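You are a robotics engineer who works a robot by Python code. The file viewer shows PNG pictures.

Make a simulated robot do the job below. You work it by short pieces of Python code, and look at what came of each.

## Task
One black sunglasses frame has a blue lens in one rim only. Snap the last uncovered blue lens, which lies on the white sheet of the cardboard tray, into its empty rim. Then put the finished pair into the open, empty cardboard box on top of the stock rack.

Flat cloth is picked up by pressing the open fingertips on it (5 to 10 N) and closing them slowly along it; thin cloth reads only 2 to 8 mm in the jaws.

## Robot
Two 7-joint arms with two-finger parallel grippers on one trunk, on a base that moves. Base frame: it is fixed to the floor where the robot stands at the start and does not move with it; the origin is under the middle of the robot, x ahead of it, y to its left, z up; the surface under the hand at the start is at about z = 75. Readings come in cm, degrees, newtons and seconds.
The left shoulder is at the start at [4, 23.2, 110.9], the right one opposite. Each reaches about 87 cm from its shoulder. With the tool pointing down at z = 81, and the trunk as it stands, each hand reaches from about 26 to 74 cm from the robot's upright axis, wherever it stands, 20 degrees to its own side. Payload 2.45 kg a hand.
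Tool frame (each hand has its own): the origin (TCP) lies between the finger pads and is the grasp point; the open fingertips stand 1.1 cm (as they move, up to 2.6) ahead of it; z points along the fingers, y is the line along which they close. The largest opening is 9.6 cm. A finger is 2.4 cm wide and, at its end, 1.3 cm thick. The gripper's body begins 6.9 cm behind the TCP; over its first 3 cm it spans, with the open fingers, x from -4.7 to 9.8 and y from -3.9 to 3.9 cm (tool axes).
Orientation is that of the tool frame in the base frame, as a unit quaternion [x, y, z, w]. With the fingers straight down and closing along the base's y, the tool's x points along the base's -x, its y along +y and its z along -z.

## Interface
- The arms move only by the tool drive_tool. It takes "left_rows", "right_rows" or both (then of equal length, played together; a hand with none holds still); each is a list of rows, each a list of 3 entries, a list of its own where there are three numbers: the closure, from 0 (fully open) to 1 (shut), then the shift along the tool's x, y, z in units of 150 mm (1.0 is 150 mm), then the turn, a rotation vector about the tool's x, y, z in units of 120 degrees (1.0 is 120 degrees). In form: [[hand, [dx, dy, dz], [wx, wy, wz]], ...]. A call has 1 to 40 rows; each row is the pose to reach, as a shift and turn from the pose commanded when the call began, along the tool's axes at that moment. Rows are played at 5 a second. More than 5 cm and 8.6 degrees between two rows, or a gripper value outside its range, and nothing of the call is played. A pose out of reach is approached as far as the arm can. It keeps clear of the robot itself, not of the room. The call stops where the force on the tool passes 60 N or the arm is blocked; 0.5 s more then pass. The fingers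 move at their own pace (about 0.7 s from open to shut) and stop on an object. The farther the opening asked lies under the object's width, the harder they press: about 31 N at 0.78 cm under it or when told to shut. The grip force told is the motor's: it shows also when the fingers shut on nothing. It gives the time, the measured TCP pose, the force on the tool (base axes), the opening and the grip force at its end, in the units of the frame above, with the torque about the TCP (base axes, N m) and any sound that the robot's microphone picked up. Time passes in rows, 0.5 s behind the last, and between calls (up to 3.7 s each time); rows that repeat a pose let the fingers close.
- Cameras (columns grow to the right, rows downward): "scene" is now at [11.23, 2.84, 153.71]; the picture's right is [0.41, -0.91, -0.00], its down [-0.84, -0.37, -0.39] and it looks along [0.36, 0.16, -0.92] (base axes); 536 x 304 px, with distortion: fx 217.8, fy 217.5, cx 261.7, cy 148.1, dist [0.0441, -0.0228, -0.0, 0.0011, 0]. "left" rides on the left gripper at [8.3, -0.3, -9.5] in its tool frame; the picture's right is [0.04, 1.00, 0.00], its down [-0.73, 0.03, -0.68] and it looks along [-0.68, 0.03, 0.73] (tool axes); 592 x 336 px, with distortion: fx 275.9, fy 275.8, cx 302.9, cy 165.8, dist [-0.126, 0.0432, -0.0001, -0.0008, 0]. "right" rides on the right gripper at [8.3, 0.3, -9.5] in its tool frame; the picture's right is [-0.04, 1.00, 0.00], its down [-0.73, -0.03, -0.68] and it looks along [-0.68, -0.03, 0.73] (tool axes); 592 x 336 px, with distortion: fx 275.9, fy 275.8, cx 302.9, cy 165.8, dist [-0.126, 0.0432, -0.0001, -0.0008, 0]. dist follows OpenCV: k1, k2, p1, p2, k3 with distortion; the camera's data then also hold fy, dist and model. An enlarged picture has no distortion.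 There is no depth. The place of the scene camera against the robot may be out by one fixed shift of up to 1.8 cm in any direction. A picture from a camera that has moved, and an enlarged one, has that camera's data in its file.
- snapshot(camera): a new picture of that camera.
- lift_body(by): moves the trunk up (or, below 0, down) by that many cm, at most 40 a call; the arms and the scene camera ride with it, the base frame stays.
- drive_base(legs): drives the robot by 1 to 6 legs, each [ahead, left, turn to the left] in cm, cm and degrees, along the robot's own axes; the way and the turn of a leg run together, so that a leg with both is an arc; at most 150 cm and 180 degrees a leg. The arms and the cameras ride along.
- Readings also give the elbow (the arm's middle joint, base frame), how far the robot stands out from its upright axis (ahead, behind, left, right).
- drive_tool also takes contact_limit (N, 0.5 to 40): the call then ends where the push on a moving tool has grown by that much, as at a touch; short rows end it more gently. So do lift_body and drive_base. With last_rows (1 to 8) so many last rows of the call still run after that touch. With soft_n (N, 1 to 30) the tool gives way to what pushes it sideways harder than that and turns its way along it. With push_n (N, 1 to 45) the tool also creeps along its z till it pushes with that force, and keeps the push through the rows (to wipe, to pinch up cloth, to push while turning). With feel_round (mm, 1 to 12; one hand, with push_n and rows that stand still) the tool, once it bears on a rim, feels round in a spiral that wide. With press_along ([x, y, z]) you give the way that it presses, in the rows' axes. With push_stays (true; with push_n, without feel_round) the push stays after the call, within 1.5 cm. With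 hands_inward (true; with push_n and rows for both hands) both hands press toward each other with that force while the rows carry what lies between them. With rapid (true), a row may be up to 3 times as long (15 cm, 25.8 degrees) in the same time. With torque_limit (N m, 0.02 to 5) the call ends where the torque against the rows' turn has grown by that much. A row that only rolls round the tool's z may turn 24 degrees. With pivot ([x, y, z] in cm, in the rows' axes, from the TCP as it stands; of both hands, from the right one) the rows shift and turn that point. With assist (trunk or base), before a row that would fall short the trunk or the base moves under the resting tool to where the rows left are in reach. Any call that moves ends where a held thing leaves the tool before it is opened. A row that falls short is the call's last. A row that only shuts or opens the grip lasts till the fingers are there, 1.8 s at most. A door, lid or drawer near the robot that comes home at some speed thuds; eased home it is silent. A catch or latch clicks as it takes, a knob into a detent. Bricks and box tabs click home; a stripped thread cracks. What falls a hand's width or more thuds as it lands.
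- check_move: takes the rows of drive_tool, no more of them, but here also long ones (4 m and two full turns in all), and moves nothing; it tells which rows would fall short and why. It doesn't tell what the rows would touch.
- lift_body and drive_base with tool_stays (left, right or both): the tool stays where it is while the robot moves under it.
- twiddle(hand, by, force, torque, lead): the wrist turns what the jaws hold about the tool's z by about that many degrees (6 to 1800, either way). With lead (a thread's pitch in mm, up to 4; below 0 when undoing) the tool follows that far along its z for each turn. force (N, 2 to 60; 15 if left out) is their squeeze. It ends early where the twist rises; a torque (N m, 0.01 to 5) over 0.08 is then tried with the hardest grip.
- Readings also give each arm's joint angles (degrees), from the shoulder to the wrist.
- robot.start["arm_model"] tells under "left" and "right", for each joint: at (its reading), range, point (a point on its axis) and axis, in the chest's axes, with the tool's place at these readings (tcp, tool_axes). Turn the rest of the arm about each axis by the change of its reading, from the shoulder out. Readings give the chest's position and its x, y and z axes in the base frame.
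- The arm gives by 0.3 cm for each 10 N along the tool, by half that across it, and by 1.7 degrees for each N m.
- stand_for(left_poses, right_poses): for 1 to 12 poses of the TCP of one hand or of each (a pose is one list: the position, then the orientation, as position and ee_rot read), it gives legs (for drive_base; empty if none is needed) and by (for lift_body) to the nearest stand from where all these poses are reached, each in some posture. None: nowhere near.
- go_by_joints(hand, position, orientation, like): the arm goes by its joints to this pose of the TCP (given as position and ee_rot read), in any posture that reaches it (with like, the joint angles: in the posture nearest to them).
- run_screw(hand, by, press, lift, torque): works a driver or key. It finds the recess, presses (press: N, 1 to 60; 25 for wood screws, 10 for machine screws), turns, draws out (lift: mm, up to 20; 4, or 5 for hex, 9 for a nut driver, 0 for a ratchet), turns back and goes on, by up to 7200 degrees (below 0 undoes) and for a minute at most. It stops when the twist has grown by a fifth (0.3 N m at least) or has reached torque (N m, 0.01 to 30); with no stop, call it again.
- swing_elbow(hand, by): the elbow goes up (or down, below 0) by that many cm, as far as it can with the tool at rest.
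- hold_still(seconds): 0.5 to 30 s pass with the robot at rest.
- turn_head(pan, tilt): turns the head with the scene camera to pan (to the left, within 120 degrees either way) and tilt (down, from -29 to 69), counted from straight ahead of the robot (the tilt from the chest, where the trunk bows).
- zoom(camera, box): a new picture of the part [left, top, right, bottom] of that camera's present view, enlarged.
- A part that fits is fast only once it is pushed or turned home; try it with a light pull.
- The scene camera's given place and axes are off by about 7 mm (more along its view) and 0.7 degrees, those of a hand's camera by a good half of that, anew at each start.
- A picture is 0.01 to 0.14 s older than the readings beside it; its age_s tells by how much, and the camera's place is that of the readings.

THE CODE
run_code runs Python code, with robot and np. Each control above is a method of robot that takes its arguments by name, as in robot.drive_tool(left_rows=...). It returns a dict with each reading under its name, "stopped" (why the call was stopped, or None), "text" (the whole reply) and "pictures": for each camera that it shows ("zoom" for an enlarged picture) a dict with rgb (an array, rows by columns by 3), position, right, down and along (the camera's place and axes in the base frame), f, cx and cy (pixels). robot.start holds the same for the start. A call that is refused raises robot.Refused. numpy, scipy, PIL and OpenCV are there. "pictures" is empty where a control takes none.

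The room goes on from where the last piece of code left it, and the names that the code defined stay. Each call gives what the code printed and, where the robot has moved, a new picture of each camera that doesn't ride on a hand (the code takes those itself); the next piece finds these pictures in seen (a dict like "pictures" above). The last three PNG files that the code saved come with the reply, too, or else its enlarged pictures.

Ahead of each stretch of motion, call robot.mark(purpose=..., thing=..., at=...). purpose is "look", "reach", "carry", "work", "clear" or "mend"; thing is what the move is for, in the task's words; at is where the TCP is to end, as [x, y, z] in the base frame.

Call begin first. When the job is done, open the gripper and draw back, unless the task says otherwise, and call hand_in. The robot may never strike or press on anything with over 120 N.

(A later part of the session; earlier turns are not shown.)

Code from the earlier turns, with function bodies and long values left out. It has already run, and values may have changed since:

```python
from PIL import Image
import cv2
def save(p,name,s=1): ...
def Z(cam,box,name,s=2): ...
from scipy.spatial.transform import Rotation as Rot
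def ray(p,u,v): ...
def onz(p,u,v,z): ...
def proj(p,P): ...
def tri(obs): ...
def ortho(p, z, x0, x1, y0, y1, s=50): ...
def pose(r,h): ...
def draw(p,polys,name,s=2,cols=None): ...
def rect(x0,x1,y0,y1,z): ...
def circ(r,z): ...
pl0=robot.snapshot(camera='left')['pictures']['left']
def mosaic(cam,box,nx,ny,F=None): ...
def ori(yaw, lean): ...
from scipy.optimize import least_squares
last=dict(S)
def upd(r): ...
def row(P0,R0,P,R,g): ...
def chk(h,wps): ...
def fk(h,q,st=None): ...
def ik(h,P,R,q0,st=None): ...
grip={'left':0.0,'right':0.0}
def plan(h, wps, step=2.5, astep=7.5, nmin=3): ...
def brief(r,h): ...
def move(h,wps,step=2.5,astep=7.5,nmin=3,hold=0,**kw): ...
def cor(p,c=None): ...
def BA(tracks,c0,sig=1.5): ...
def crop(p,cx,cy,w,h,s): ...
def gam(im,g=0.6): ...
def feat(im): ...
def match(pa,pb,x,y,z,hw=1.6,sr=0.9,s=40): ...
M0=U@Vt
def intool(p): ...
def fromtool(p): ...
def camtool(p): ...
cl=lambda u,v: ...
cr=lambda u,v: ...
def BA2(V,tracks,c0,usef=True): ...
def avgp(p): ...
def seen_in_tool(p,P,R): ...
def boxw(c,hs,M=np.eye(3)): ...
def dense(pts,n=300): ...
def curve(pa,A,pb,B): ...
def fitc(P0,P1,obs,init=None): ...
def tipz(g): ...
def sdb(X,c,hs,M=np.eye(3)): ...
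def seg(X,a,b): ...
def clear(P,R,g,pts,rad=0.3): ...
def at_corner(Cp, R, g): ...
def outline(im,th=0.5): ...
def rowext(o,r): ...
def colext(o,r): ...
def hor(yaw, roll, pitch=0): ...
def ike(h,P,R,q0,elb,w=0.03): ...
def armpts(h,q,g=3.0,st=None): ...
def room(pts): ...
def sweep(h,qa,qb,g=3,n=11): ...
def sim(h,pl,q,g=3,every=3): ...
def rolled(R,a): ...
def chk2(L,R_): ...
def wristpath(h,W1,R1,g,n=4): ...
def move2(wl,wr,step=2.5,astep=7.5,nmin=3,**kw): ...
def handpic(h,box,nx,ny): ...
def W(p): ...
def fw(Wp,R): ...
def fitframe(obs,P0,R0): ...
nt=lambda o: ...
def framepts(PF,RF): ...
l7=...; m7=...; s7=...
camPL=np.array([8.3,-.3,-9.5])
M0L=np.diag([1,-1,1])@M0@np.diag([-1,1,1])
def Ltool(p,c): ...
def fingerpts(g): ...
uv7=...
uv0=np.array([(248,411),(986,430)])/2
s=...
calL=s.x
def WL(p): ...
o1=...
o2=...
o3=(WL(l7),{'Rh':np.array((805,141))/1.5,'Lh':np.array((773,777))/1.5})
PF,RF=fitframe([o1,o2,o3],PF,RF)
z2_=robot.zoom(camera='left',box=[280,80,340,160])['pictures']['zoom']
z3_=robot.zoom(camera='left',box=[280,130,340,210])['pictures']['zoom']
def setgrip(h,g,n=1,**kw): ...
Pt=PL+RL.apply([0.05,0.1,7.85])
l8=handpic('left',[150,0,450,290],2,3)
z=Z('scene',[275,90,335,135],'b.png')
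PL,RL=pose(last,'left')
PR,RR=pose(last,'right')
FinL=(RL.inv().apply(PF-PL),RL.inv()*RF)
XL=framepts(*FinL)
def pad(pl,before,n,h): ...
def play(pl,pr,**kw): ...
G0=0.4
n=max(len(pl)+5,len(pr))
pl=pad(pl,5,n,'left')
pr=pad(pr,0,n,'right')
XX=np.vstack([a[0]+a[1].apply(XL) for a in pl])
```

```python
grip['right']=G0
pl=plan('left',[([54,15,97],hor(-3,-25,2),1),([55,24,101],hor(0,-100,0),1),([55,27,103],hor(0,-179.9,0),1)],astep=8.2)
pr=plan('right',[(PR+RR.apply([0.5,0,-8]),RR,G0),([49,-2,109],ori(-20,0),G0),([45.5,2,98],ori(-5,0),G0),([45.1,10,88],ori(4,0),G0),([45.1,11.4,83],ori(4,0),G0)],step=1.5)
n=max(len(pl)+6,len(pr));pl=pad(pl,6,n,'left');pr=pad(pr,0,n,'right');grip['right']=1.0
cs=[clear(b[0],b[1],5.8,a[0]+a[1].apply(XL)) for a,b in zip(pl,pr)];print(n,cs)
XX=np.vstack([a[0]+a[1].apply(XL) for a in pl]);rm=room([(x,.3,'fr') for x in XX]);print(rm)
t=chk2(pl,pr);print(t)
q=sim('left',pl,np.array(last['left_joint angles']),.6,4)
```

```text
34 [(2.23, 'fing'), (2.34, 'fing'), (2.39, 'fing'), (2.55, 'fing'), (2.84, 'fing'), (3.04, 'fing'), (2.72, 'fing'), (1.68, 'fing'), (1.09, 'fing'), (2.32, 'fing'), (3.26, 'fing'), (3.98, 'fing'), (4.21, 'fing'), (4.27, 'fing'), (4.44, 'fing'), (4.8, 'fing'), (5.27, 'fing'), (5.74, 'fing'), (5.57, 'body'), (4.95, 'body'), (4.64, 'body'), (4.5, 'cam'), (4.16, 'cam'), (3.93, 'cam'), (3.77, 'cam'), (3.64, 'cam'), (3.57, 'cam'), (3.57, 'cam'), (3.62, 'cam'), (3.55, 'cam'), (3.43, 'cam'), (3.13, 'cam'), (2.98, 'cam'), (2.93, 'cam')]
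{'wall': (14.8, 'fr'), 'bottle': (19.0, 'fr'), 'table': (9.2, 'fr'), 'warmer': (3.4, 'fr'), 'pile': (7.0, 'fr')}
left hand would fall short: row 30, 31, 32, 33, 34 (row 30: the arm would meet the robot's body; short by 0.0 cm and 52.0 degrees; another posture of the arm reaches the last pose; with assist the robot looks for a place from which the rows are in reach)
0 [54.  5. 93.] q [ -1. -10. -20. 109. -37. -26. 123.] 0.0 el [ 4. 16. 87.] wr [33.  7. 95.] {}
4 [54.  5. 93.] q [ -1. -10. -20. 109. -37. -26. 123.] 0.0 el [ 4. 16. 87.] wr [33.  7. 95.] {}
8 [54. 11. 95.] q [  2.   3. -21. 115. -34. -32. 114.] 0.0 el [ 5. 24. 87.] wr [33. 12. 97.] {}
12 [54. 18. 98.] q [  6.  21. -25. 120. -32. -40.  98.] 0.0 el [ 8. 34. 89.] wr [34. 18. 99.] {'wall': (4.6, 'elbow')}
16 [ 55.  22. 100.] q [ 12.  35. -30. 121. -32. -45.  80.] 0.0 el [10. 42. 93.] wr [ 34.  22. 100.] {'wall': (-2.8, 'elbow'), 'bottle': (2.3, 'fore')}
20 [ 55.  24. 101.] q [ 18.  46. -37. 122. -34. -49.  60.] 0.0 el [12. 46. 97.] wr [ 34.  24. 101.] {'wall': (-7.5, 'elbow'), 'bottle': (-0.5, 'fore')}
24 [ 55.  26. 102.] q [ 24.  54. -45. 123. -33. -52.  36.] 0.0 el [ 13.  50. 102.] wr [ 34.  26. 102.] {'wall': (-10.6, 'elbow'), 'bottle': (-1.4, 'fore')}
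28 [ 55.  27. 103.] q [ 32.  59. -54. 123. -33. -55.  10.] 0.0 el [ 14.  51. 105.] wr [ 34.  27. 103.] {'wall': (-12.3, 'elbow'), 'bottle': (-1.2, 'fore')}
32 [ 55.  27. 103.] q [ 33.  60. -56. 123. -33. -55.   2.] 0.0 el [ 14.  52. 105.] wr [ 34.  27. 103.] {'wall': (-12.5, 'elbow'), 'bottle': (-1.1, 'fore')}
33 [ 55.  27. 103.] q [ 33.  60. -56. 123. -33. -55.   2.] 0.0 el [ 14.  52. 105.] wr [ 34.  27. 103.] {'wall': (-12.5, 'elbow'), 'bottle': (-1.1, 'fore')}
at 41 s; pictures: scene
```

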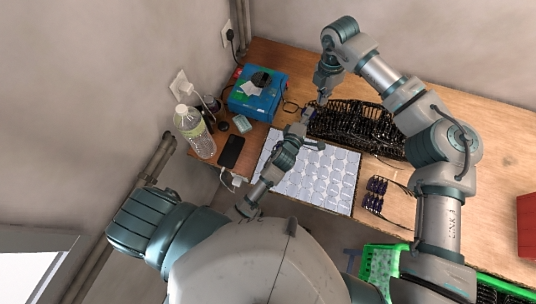

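```python
qa=np.array(last['left_joint angles']);PL2=np.array([55,27,103.]);RL2=hor(0,180,0)
qb,e=ike('left',PL2,RL2,np.array([5,3,0,128,0,-45,-90]),[8,26,87],0.005);print(qb.round(),e)
sweep('left',qa,qb,.6)
PRw=PR+RR.apply([0.5,0,-8.5])+[-1,-1.5,0]
out=[];XX=[]
for t in np.linspace(0,1,21):
    P,R,_=fk('left',qa+t*(qb-qa));X=P+R.apply(XL);XX.append(X);out.append(clear(PRw,RR,5.8,X))
print(PRw,out);print(room([(x,.3,'fr') for x in np.vstack(XX)]))
print(chk('right',[(PRw,RR)]))
```

```text
[  4.   5.   4. 123.   8. -36. -92.] 5.263889078393948e-05
0.0 tcp [53.  5. 94.] z [ 1.  -0.1 -0.1] wr [33.  7. 95.] el [ 3. 16. 87.] {}
0.1 tcp [54.  8. 94.] z [ 1.  -0.1 -0.1] wr [33.  9. 96.] el [ 4. 17. 87.] {}
0.2 tcp [54. 10. 95.] z [ 1.  -0.  -0.1] wr [34. 11. 96.] el [ 4. 18. 87.] {}
0.3 tcp [55. 13. 95.] z [ 1.  -0.  -0.1] wr [34. 13. 97.] el [ 4. 19. 87.] {}
0.4 tcp [55. 15. 96.] z [ 1.  -0.  -0.1] wr [34. 16. 97.] el [ 5. 20. 87.] {}
0.5 tcp [55. 17. 97.] z [ 1.  -0.  -0.1] wr [35. 18. 98.] el [ 5. 21. 87.] {}
0.6 tcp [55. 19. 98.] z [ 1.  -0.  -0.1] wr [35. 20. 99.] el [ 6. 22. 87.] {}
0.7 tcp [55. 22. 99.] z [ 1.  0. -0.] wr [ 35.  22. 100.] el [ 6. 23. 87.] {}
0.8 tcp [ 55.  23. 100.] z [ 1.  0. -0.] wr [ 35.  23. 101.] el [ 6. 24. 87.] {}
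0.9 tcp [ 55.  25. 101.] z [ 1.  0. -0.] wr [ 35.  25. 102.] el [ 7. 25. 87.] {'bottle': (5.0, 'fore')}
1.0 tcp [ 55.  27. 103.] z [ 1.  0. -0.] wr [ 34.  27. 103.] el [ 7. 26. 87.] {'bottle': (3.6, 'fore')}
[ 54.28115539   1.88219449 112.8258026 ] [(2.59, 'fing'), (2.6, 'fing'), (3.19, 'fing'), (3.91, 'fing'), (4.59, 'fing'), (3.53, 'fing'), (2.39, 'fing'), (1.49, 'fing'), (0.81, 'fing'), (0.97, 'fing'), (2.0, 'fing'), (3.19, 'fing'), (4.42, 'fing'), (5.63, 'fing'), (6.79, 'fing'), (7.84, 'fing'), (8.82, 'fing'), (9.8, 'fing'), (10.82, 'fing'), (11.84, 'fing'), (12.93, 'fing')]
{'wall': (14.8, 'fr'), 'bottle': (19.0, 'fr'), 'table': (8.0, 'fr'), 'warmer': (2.3, 'fr'), 'pile': (4.1, 'fr')}
every row is in reach
at 41 s; pictures: scene
```

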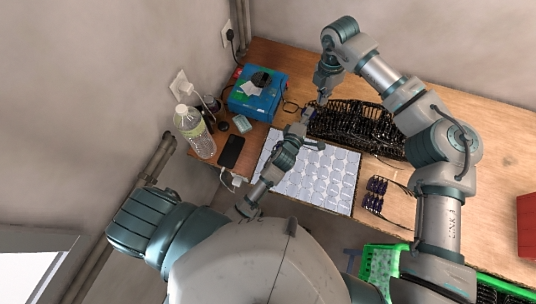

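```python
PL2=np.array([55,26.5,104.5]);qb,e=ike('left',PL2,RL2,qb,[8,25,87],0.005)
PRw=np.array([46,-3,110.]);RRw=ori(-12,0);out=[];XX=[]
for t in np.linspace(0,1,21):
    P,R,_=fk('left',qa+t*(qb-qa));X=P+R.apply(XL);XX.append(X);out.append(clear(PRw,RRw,5.8,X)[0])
wr=[(PR+RR.apply([0.5,0,-8]),RR,G0),(PRw,RRw,G0)]
c2=[clear(w[0],w[1],5.8,PL+RL.apply(XL))[0] for w in plan('right',wr)]
print(min(out),c2,room([(x,.3,'fr') for x in np.vstack(XX)]));t=chk('right',[w[:2] for w in wr]);print(t)
if min(out)>2 and min(c2)>1.5 and 'every' in t:
    robot.mark(purpose='clear',thing='black sunglasses frame',at=list(PRw))
    setgrip('right',G0);r=move('right',wr)
    robot.mark(purpose='carry',thing='black sunglasses frame',at=list(PL2))
    r=upd(robot.go_by_joints(hand='left',position=list(PL2),orientation=list(RL2.as_quat()),like=[float(x) for x in qb]));brief(r,'left')
    s9=mosaic('scene',[200,40,300,130],2,2);Image.fromarray(gam(cv2.resize(s9['rgb'],None,fx=1.5,fy=1.5,interpolation=cv2.INTER_CUBIC),.7)).save('b.png')
```

```text
4.54 [2.28, 2.4, 2.61, 3.03, 2.7, 1.49, 0.79, 2.26, 4.68, 6.07] {'wall': (15.3, 'fr'), 'bottle': (19.2, 'fr'), 'table': (9.4, 'fr'), 'warmer': (3.6, 'fr'), 'pile': (5.0, 'fr')}
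every row is in reach
at 41 s; pictures: scene
```

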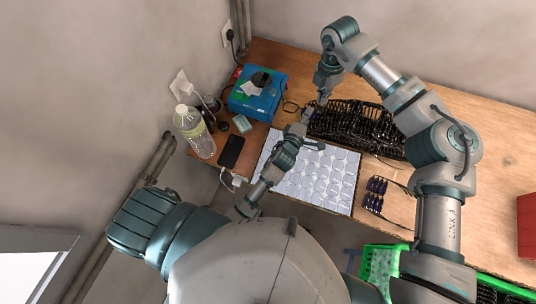

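```python
PRw=np.array([46,1,111.5]);out=[]
for t in np.linspace(0,1,21):
    P,R,_=fk('left',qa+t*(qb-qa));out.append(clear(PRw,RRw,5.8,P+R.apply(XL))[0])
wr=[(PR+RR.apply([-0.5,0,-8.5]),RR,G0),(PRw,RRw,G0)]
c2=[clear(w[0],w[1],5.8,PL+RL.apply(XL))[0] for w in plan('right',wr)]
print(min(out),c2);t=chk('right',[w[:2] for w in wr]);print(t)
if min(out)>2 and min(c2)>1.5 and 'every' in t:
    robot.mark(purpose='clear',thing='black sunglasses frame',at=list(PRw))
    setgrip('right',G0);r=move('right',wr)
    robot.mark(purpose='carry',thing='black sunglasses frame',at=list(PL2))
    r=upd(robot.go_by_joints(hand='left',position=list(PL2),orientation=list(RL2.as_quat()),like=[float(x) for x in qb]));brief(r,'left')
    s9=mosaic('scene',[200,40,300,130],2,2);Image.fromarray(gam(cv2.resize(s9['rgb'],None,fx=1.5,fy=1.5,interpolation=cv2.INTER_CUBIC),.7)).save('b.png')
```

```text
3.87 [2.22, 2.26, 2.27, 2.84, 2.67, 1.81, 1.53, 3.23, 4.5]
every row is in reach
stopped: None | t 42.3 | P [54.43, 2.82, 104.22] q [0.96, -0.274, -0.01, 0.05] | F [0.5, 0.1, -0.3] T [-0.02, -0.03, 0.01] | gap 5.8 0.0 | J [93.4, 2.1, -85.3, 63.0, -90.9, 100.7, 92.8] elb [36.9, -21.44, 122.03]
   left_mean force : [0.32, -0.39, -0.5]
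   right_mean force : [-0.05, 0.29, 0.21]
   right joints allow a turn about the tool's z of : [80.0, -260.0]
stopped: None | t 45.3 | P [45.91, 1.11, 111.43] q [0.994, -0.106, -0.003, -0.002] | F [-0.3, 1.0, 0.4] T [-0.01, -0.02, 0.01] | gap 5.8 0.1 | J [102.5, 14.5, -84.7, 90.9, -79.2, 97.5, 89.9] elb [35.77, -29.11, 127.36]
   right joints allow a turn about the tool's z of : [80.0, -260.0]
stopped: None | t 50.3 | P [54.96, 26.5, 104.45] q [0.499, 0.503, 0.498, 0.499] | F [-0.9, -0.3, -0.8] T [0.01, 0.01, -0.01] | gap 0.57 30.9 | J [4.9, 4.8, 3.1, 126.1, 5.1, -39.5, -89.2] elb [7.9, 25.83, 86.81]
at 50 s; pictures: scene, b.png
```

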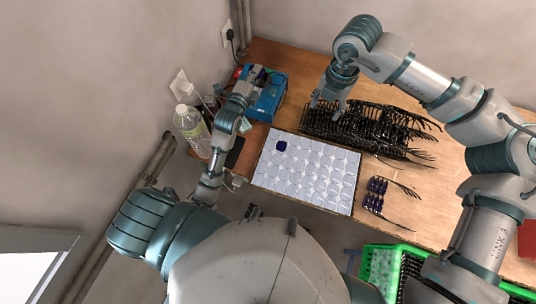

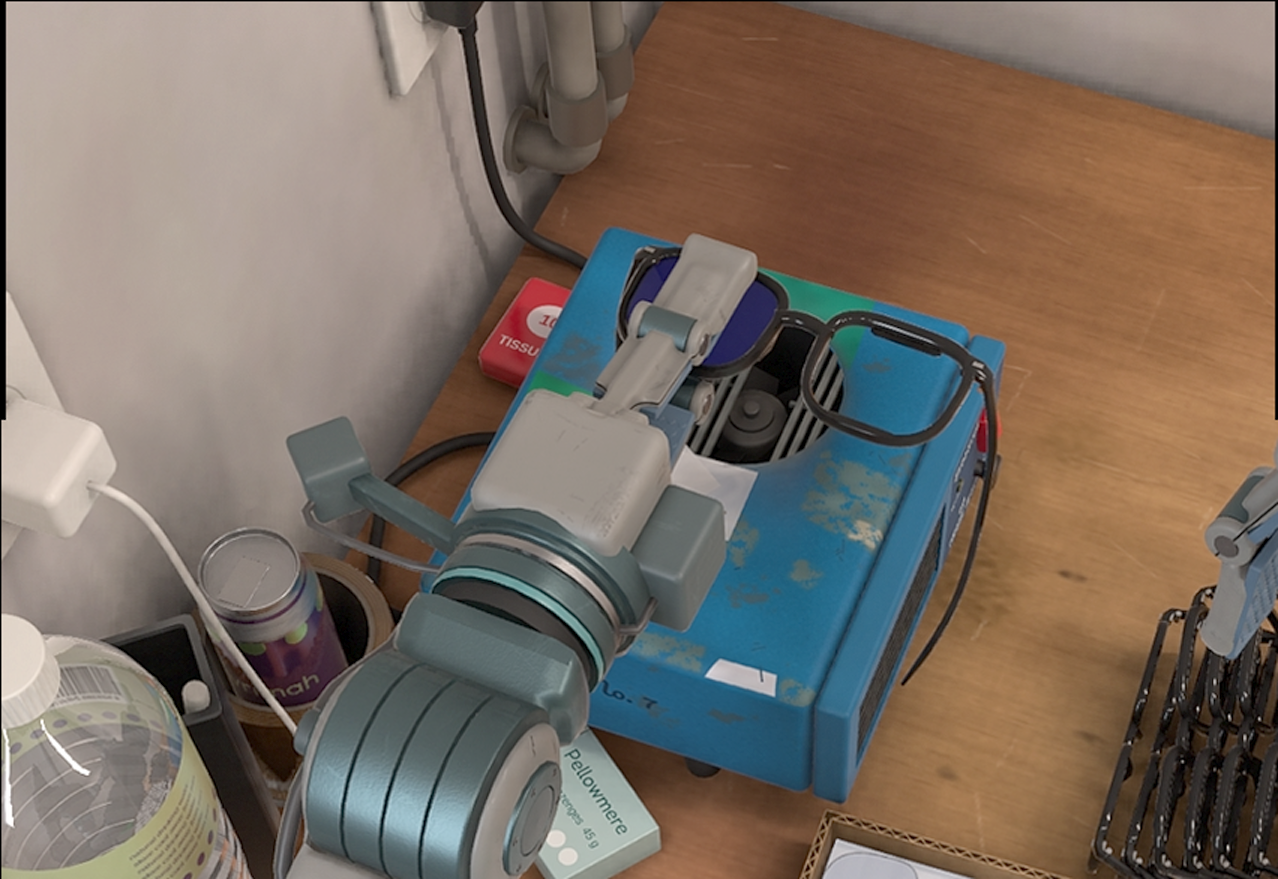

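```python
PL,RL=pose(last,'left')
wr=[([45.2,8.5,93],ori(0,0),G0),([45.1,11.4,82.5],ori(3.5,0),G0)]
c2=[clear(w[0],w[1],5.8,PL+RL.apply(XL)) for w in plan('right',wr)];print(c2)
t=chk('right',[w[:2] for w in wr]+[([45.1,11.4,79],ori(3.5,0))]);print(t)
if min(c2)[0]>1.5 and 'every' in t:
    robot.mark(purpose='reach',thing='blue lens',at=[45.1,11.4,79.3])
    r=move('right',wr)
    m10=handpic('right',[200,40,420,200],2,2);Image.fromarray(gam(cv2.resize(m10['rgb'],None,fx=1.5,fy=1.5,interpolation=cv2.INTER_CUBIC),.7)).save('a.png')
```

```text
[(12.72, 'fing'), (11.73, 'fing'), (10.61, 'fing'), (9.38, 'fing'), (8.63, 'fing'), (8.13, 'fing'), (7.68, 'fing'), (7.35, 'body'), (6.51, 'cam'), (5.37, 'cam'), (4.49, 'cam'), (3.79, 'cam'), (3.2, 'cam'), (2.86, 'cam'), (2.72, 'cam')]
every row is in reach
stopped: None | t 54.2 | P [45.19, 11.03, 82.63] q [1.0, 0.031, 0.001, 0.0] | F [-0.4, 0.5, 0.3] T [0.0, 0.01, -0.02] | gap 5.8 0.0 | J [77.6, -3.2, -102.0, 72.1, -100.6, 75.2, 74.6] elb [35.02, -18.4, 111.99]
   right joints allow a turn about the tool's z of : [100.0, -240.0]
at 54 s; pictures: scene, a.png
```

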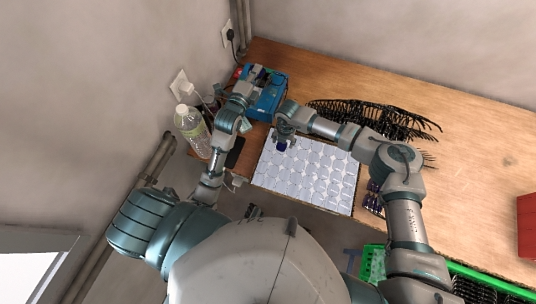

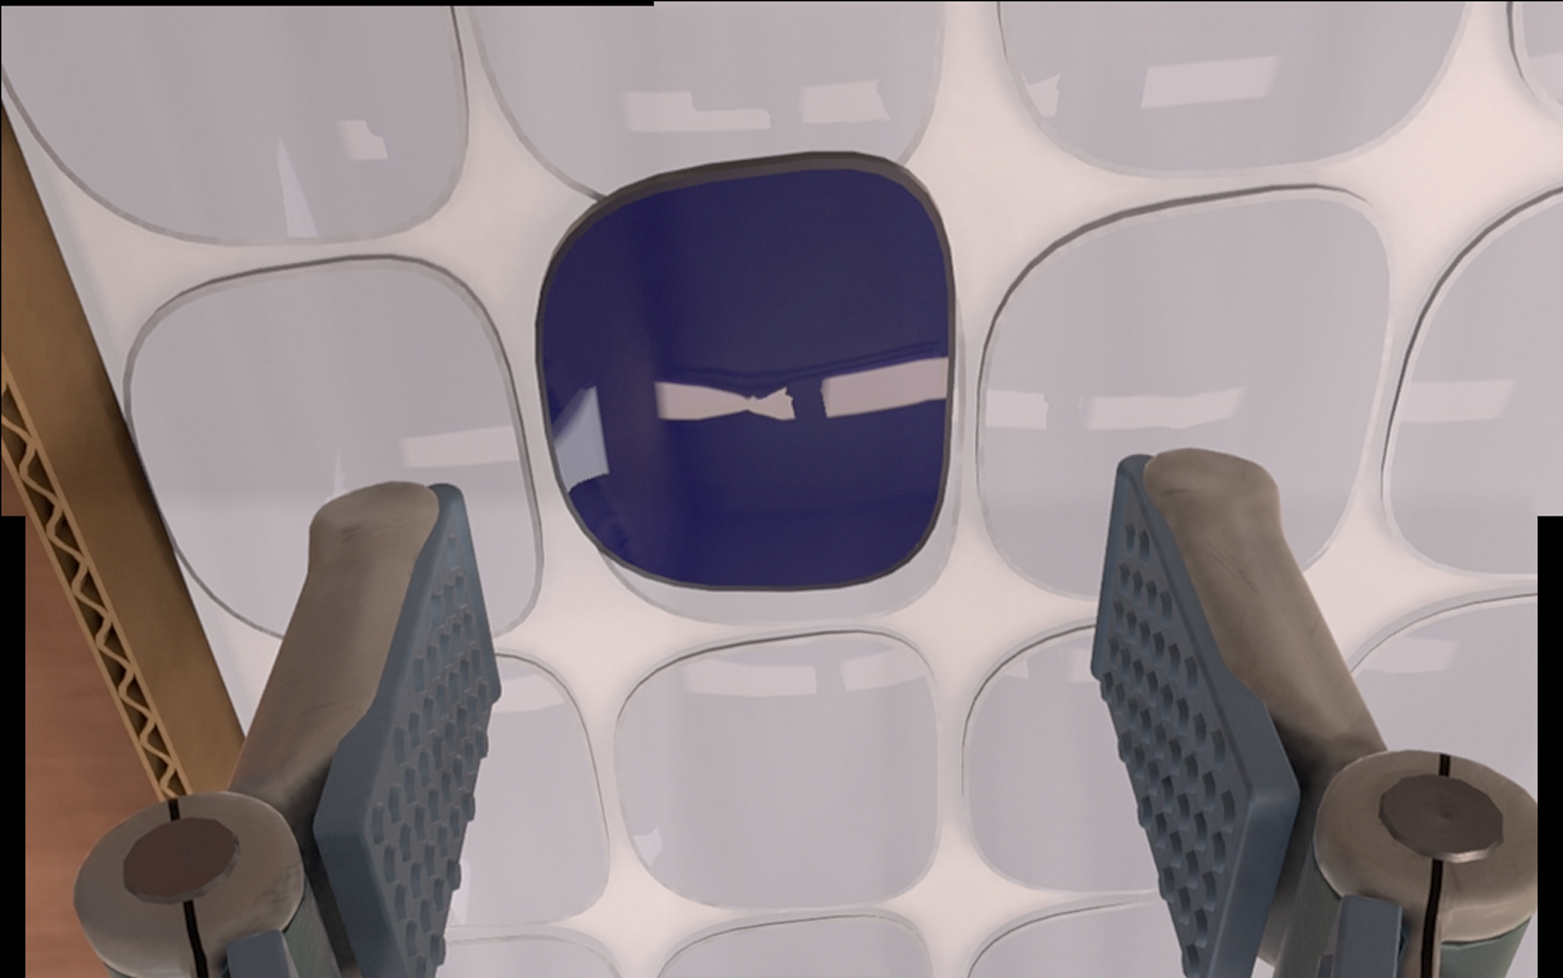

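```python
def T(p): return cor(intool(p))
def darkoutline(p,seed,th=110):
    g=cv2.GaussianBlur(cv2.cvtColor(p['rgb'],cv2.COLOR_RGB2GRAY),(0,0),1);n,lab=cv2.connectedComponents((g<th).astype(np.uint8))
    m=(lab==lab[int(seed[1]),int(seed[0])]).astype(np.uint8);c=max(cv2.findContours(m,cv2.RETR_EXTERNAL,cv2.CHAIN_APPROX_NONE)[0],key=len);return cv2.convexHull(c)[:,0].astype(float)
def blueoutline(p,seed):
    g=cv2.GaussianBlur(p['rgb'].astype(np.float32),(0,0),1.);m=((g[...,2]>g[...,0]*1.4+3)&(g[...,0]<60)&(g[...,1]<g[...,2]*.62)).astype(np.uint8)
    n,lab=cv2.connectedComponents(m);m=(lab==lab[int(seed[1]),int(seed[0])]).astype(np.uint8)
    c=max(cv2.findContours(m,cv2.RETR_EXTERNAL,cv2.CHAIN_APPROX_NONE)[0],key=len);return cv2.convexHull(c)[:,0].astype(float)
def resamp(o,n=400):
    o=np.vstack([o,o[:1]]);s=np.r_[0,np.cumsum(np.linalg.norm(np.diff(o,axis=0),axis=1))];t=np.linspace(0,s[-1],n,endpoint=False);return np.stack([np.interp(t,s,o[:,i]) for i in range(o.shape[1])],1)
def mom(o):
    m=cv2.moments((o[:,:2]*100).astype(np.float32));c=np.array([m['m10'],m['m01']])/m['m00']/100;a=.5*np.arctan2(2*m['mu11'],m['mu20']-m['mu02']);Q=(o[:,:2]-c)@np.array([[np.cos(a),-np.sin(a)],[np.sin(a),np.cos(a)]]);return c,np.degrees(a),Q
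ob_=resamp(blueoutline(m10,(500,170)));od_=resamp(darkoutline(m10,(500,170)))
for zt in (5.0,5.3,5.6):
    X=np.array([onz(T(m10),*uv,zt) for uv in ob_]);c,a,Q=mom(X);print(zt,c.round(2),round(a,1),Q.min(0).round(2),Q.max(0).round(2),np.ptp(Q,axis=0).round(2))
X=np.array([onz(T(m10),*uv,5.3) for uv in ob_]);c,a,Qb=mom(X)
im=np.full((700,700,3),255,np.uint8)
for Q,col in((Qb,(255,0,0)),(Qb*[-1,1],(0,0,255)),(-Qb,(0,200,0))): cv2.polylines(im,[((Q*120+350)*16).astype(np.int32)],True,col,1,cv2.LINE_AA,4)
Image.fromarray(im).save('a.png')
for x in np.arange(-1.5,1.6,.5):
    s=X[abs(X[:,0]-x)<.03][:,1];print(x,s.min().round(2),s.max().round(2))
print(W(m10)['position'],camtool(m10)[0])
```

```text
5.0 [ 0.25 -0.33] 1.2 [-2.41 -2.17] [2.45 2.04] [4.86 4.21]
5.3 [ 0.08 -0.34] 1.2 [-2.46 -2.22] [2.5  2.08] [4.96 4.3 ]
5.6 [-0.09 -0.34] 1.2 [-2.51 -2.26] [2.55 2.12] [5.06 4.38]
-1.5 -2.27 1.63
-1.0 -2.45 1.71
-0.5 -2.5 1.73
0.0 -2.55 1.72
0.5 -2.54 1.71
1.0 -2.49 1.69
1.5 -2.35 1.66
[53.78655949 11.66227196 92.44896464] [44.9910231  11.03035435 82.52102923]
at 54 s; pictures: a.png
```

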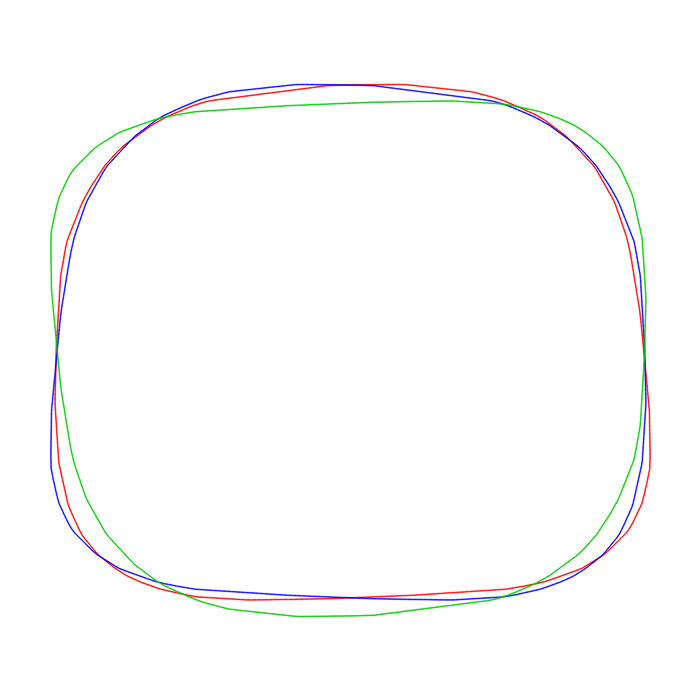

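```python
def rel(h,rows,**kw):
    r=upd(robot.drive_tool(**{h+'_rows':[[float(w[0]),[float(v)/15 for v in w[1]],[float(v)/120 for v in (w[2] if len(w)>2 else (0,0,0))]] for w in rows]},**kw));grip[h]=rows[-1][0];brief(r,h);return r
G1=0.455
rows=[(G1,(0.02,-.1,.4)),(G1,(.05,-.25,.9)),(G1,(.08,-.36,1.4)),(G1,(.08,-.41,1.9)),(G1,(.08,-.41,2.35)),(G1,(.08,-.41,2.7))]+[(G1,(.08,-.41,z)) for z in np.arange(2.85,4.3,.08)]
r=rel('right',rows,contact_limit=2.0)
m11=handpic('right',[210,70,420,220],2,2);Image.fromarray(gam(cv2.resize(m11['rgb'],None,fx=1.5,fy=1.5,interpolation=cv2.INTER_CUBIC),.7)).save('a.png');print(camtool(m11)[0])
```

```text
stopped: stopped in row 13 (right hand): the force on the tool changed by as much as was asked; the commanded pose now lies on the row's line, as far along as the tool got | t 57.4 | P [45.2, 11.48, 79.39] q [0.999, 0.032, 0.001, 0.0] | F [-0.2, -0.3, 0.1] T [0.02, 0.02, 0.0] | gap 5.22 0.0 | J [74.5, -5.3, -103.5, 67.1, -102.0, 72.8, 72.6] elb [34.91, -17.06, 110.18]
   right joints allow a turn about the tool's z of : [100.0, -240.0]
   stopped in row 13 (right hand) : the force on the tool changed by as much as was asked; the commanded pose now lies on the row's line, as far along as the tool got
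[45.1699611  11.38233627 79.38979928]
at 57 s; pictures: scene, a.png
```

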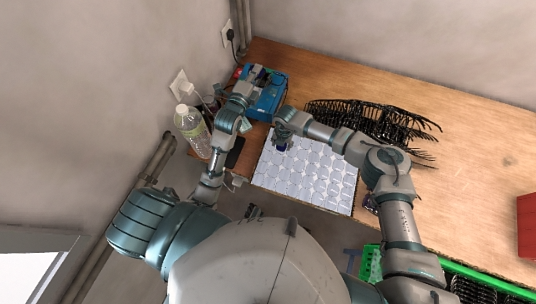

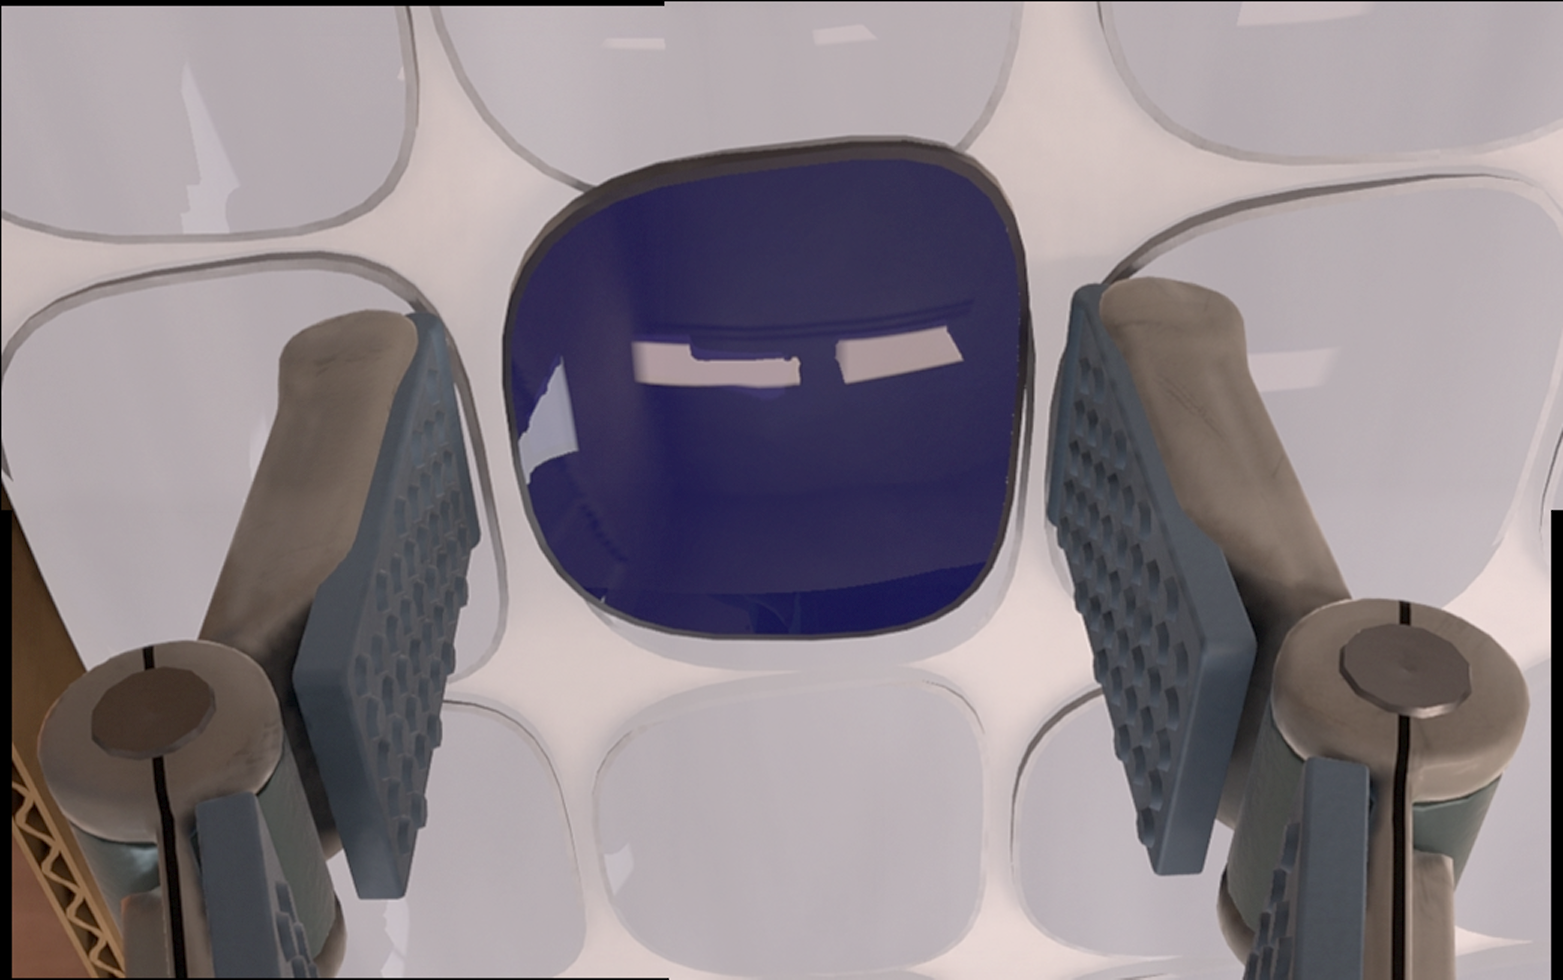

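```python
G2=0.585
r=rel('right',[(G2,(0,0,.03)),(G2,(0,0,.04)),(G2,(0,0,.04))])
m12=handpic('right',[210,70,420,220],2,2);Image.fromarray(gam(cv2.resize(m12['rgb'],None,fx=1.5,fy=1.5,interpolation=cv2.INTER_CUBIC),.7)).save('a.png');print(camtool(m12)[0])
```

```text
stopped: None | t 58.3 | P [45.15, 11.52, 79.39] q [1.0, 0.031, 0.001, 0.003] | F [-0.4, -0.4, 3.6] T [-0.04, 0.02, -0.03] | gap 4.03 3.1 | J [74.4, -5.5, -103.5, 66.9, -101.9, 72.9, 72.6] elb [34.79, -17.12, 110.74]
   right joints allow a turn about the tool's z of : [100.0, -240.0]
[45.18994277 11.41985949 79.40860643]
at 59 s; pictures: scene, a.png
```

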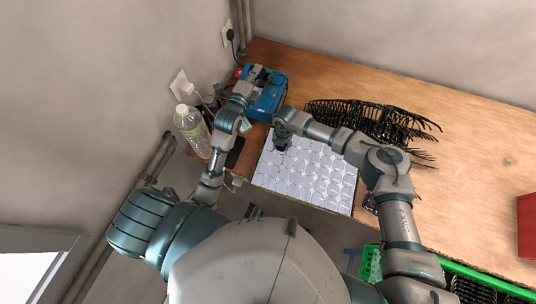

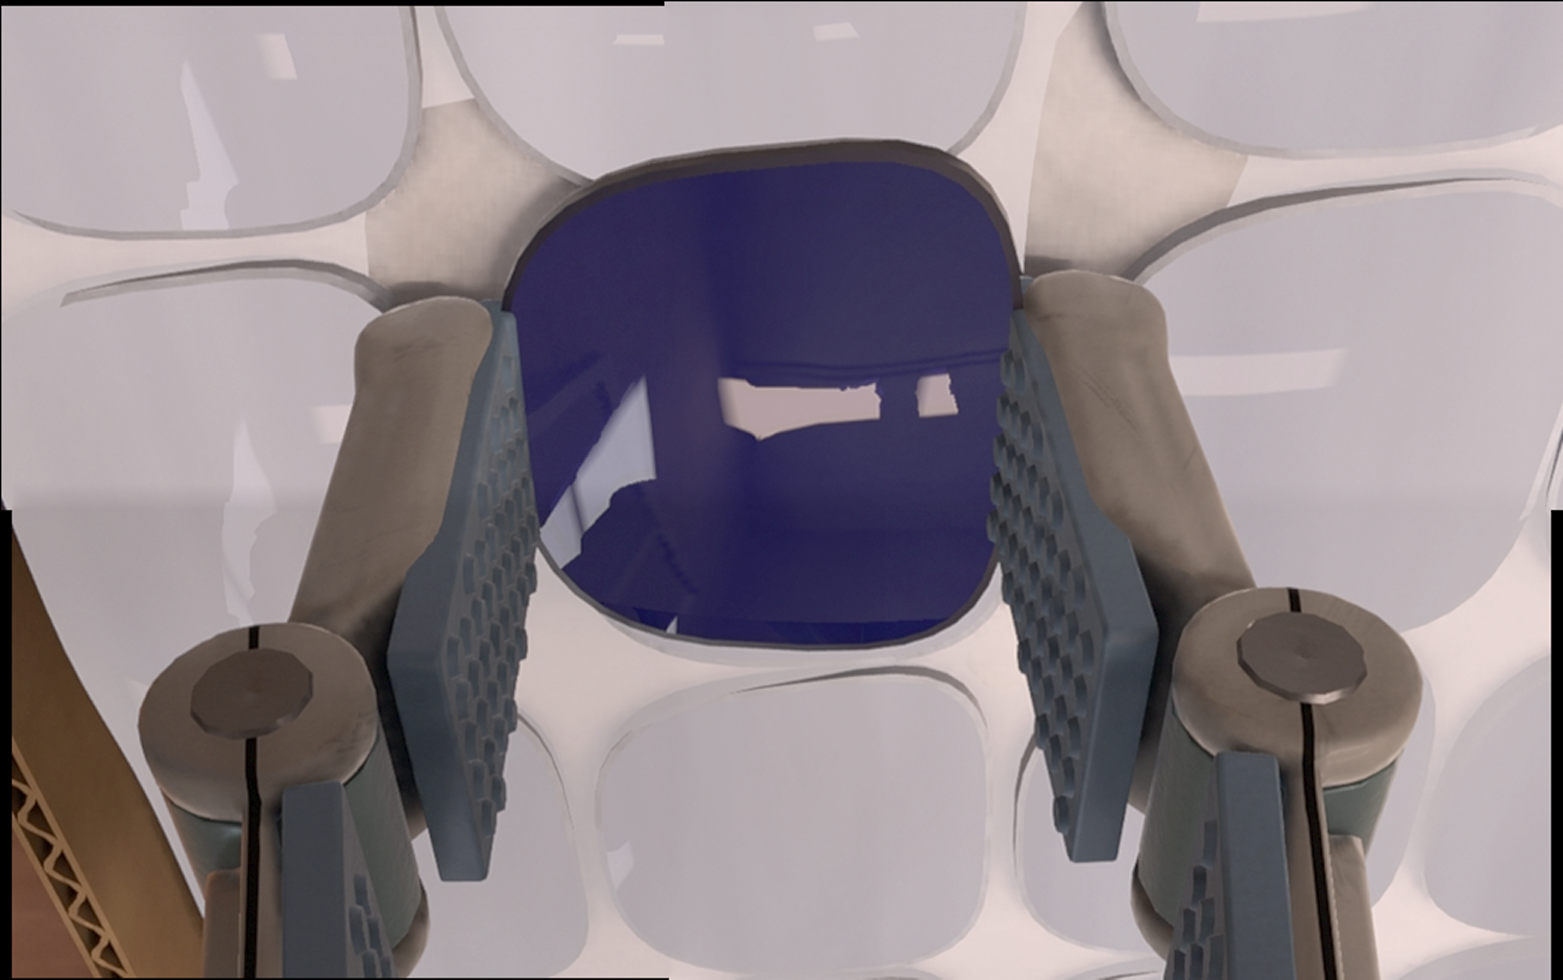

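```python
za=robot.zoom(camera='right',box=[255,105,305,170])['pictures']['zoom'];zb=robot.zoom(camera='right',box=[322,100,372,165])['pictures']['zoom']
Image.fromarray(gam(cv2.resize(np.hstack([q['rgb'][:,150:440] for q in(za,zb)]),None,fx=3,fy=3,interpolation=cv2.INTER_CUBIC),.55)).save('a.png')
zc=robot.zoom(camera='scene',box=[265,132,300,158])['pictures']['zoom'];Image.fromarray(gam(cv2.resize(zc['rgb'],None,fx=3,fy=3,interpolation=cv2.INTER_CUBIC),.7)).save('b.png')
zd=Z('scene',[240,115,375,220],'c.png',2.5)
```

```text
(306, 536, 3) {'f': 637.0, 'cx': 135.9, 'cy': 96.7}
at 59 s; pictures: a.png, b.png, c.png
```

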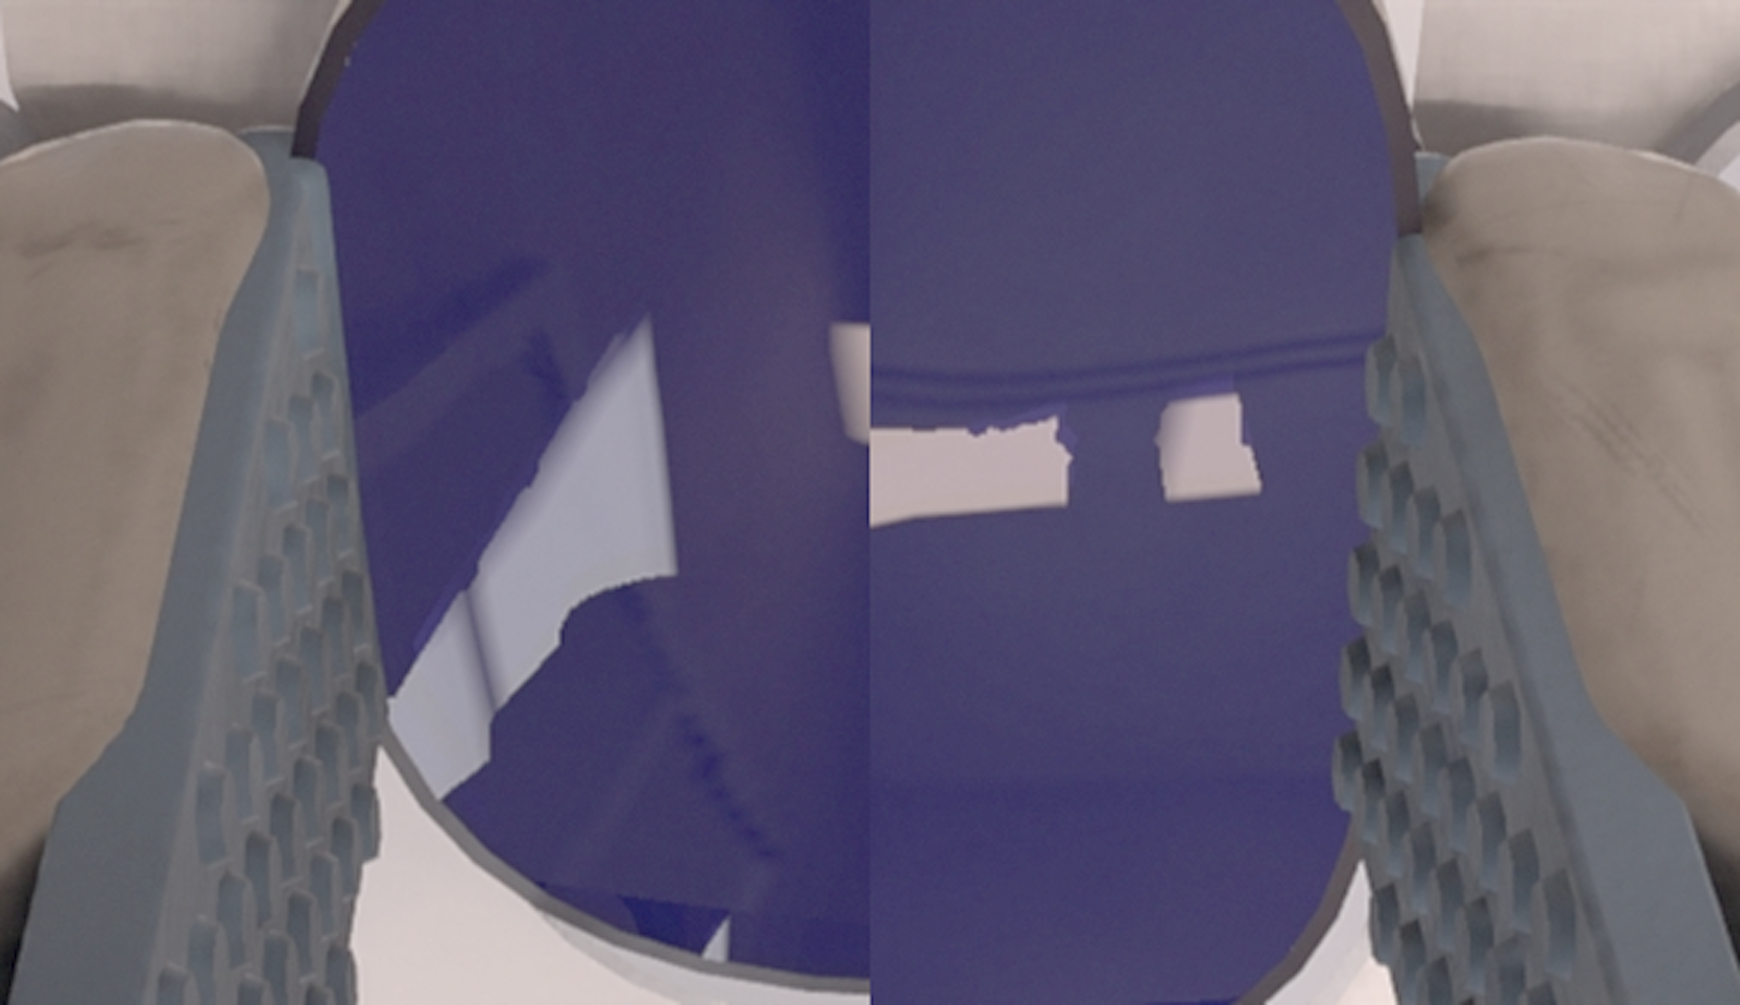

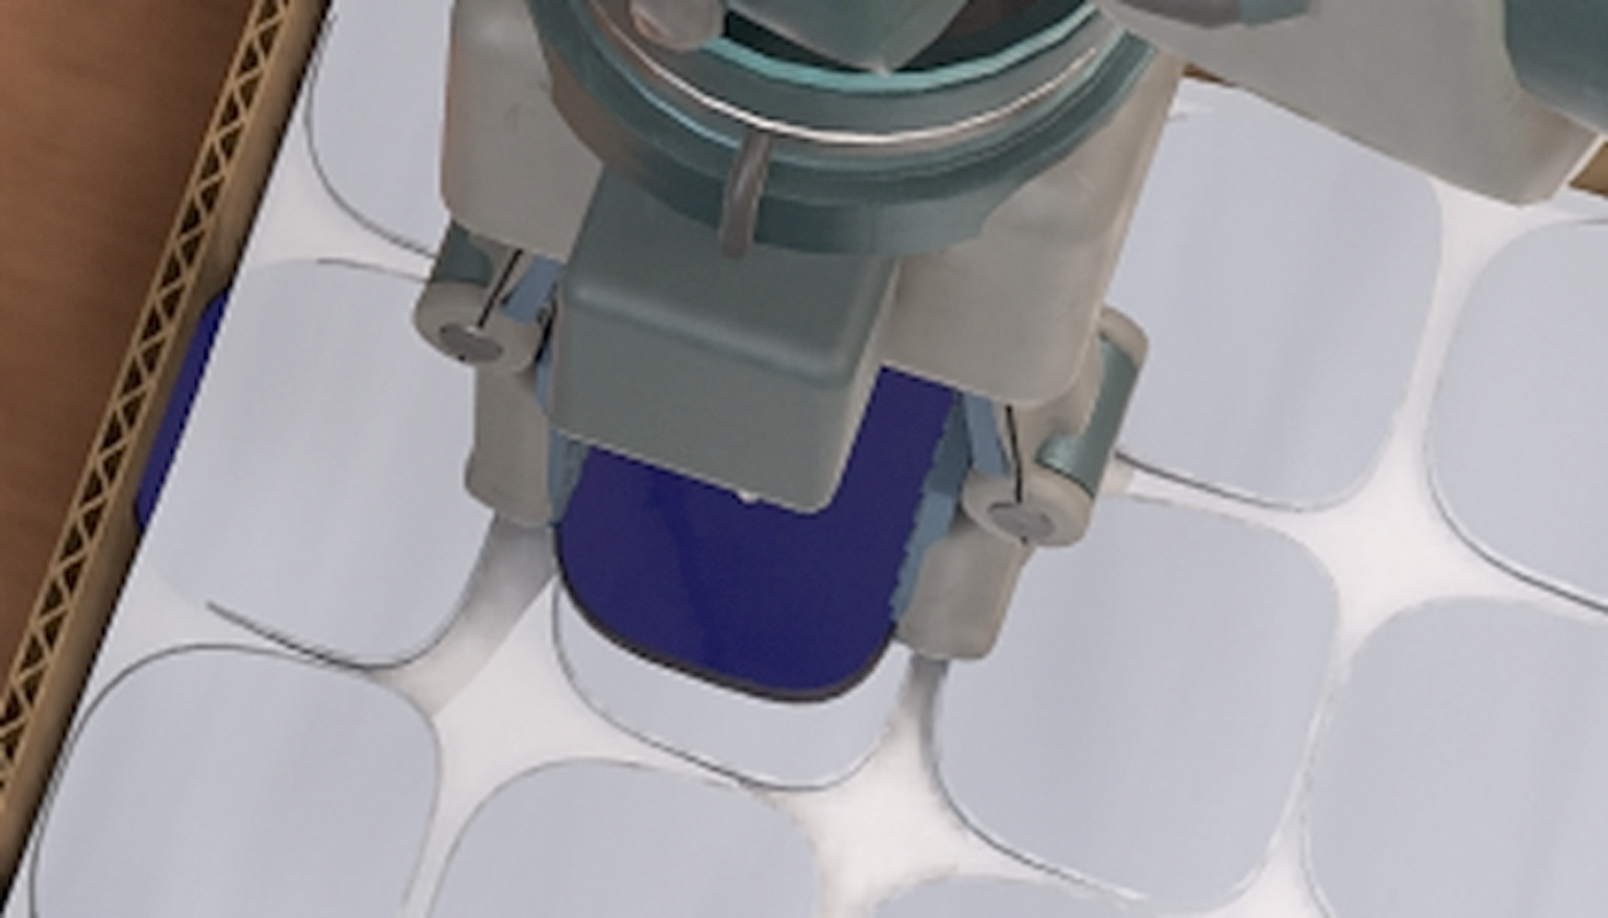

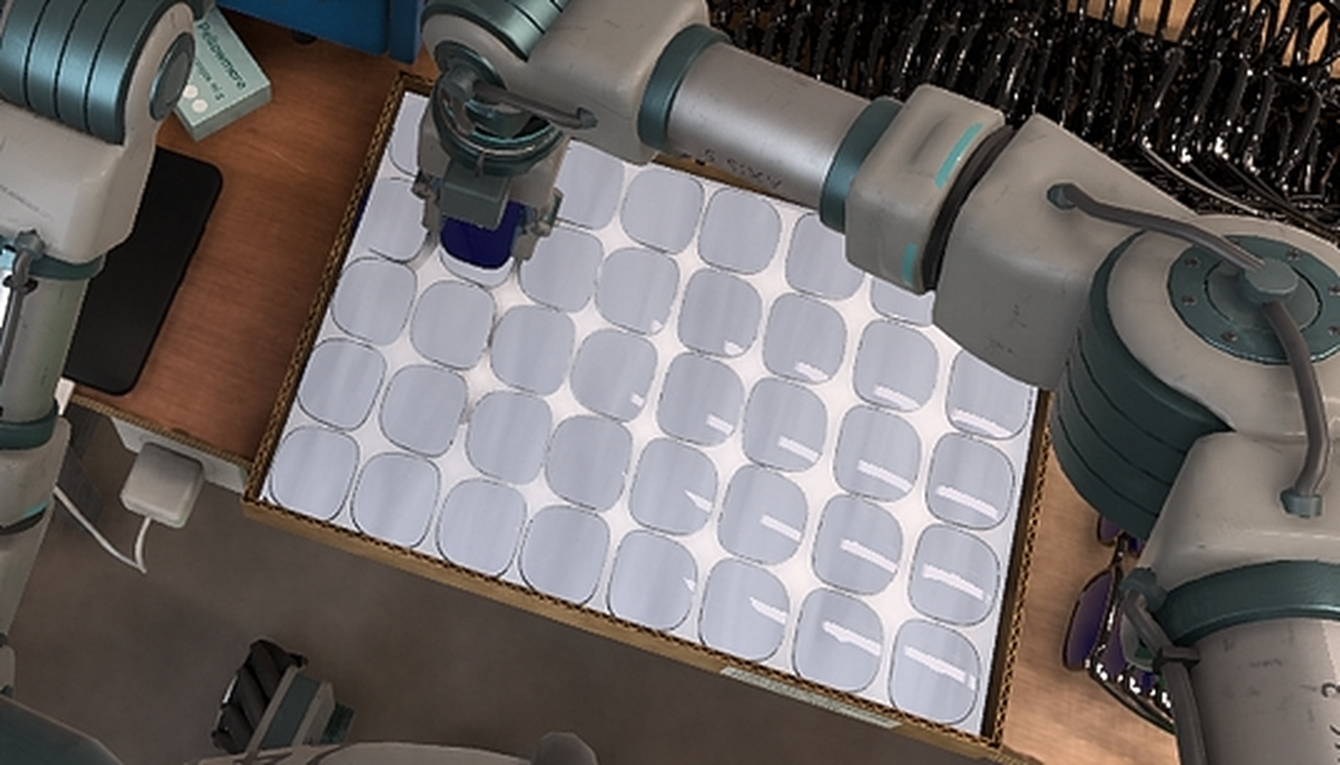

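```python
G2=0.62
r=rel('right',[(G2,(0,0,0))])
m13=handpic('right',[210,70,420,220],2,2);Image.fromarray(gam(cv2.resize(m13['rgb'],None,fx=1.5,fy=1.5,interpolation=cv2.INTER_CUBIC),.7)).save('a.png');print(camtool(m13)[0])
```

```text
stopped: None | t 59.4 | P [45.18, 11.49, 79.39] q [0.999, 0.032, -0.001, 0.003] | F [0.3, -0.1, 2.0] T [-0.03, 0.02, 0.01] | gap 4.03 11.3 | J [74.5, -5.5, -103.5, 66.7, -101.8, 73.1, 72.4] elb [34.79, -17.12, 110.74]
   left_mean force : [0.02, 0.03, -0.5]
   right_mean force : [-0.05, -0.26, 2.62]
   right joints allow a turn about the tool's z of : [100.0, -240.0]
[45.21708742 11.40083721 79.4203722 ]
at 60 s; pictures: scene, a.png
```

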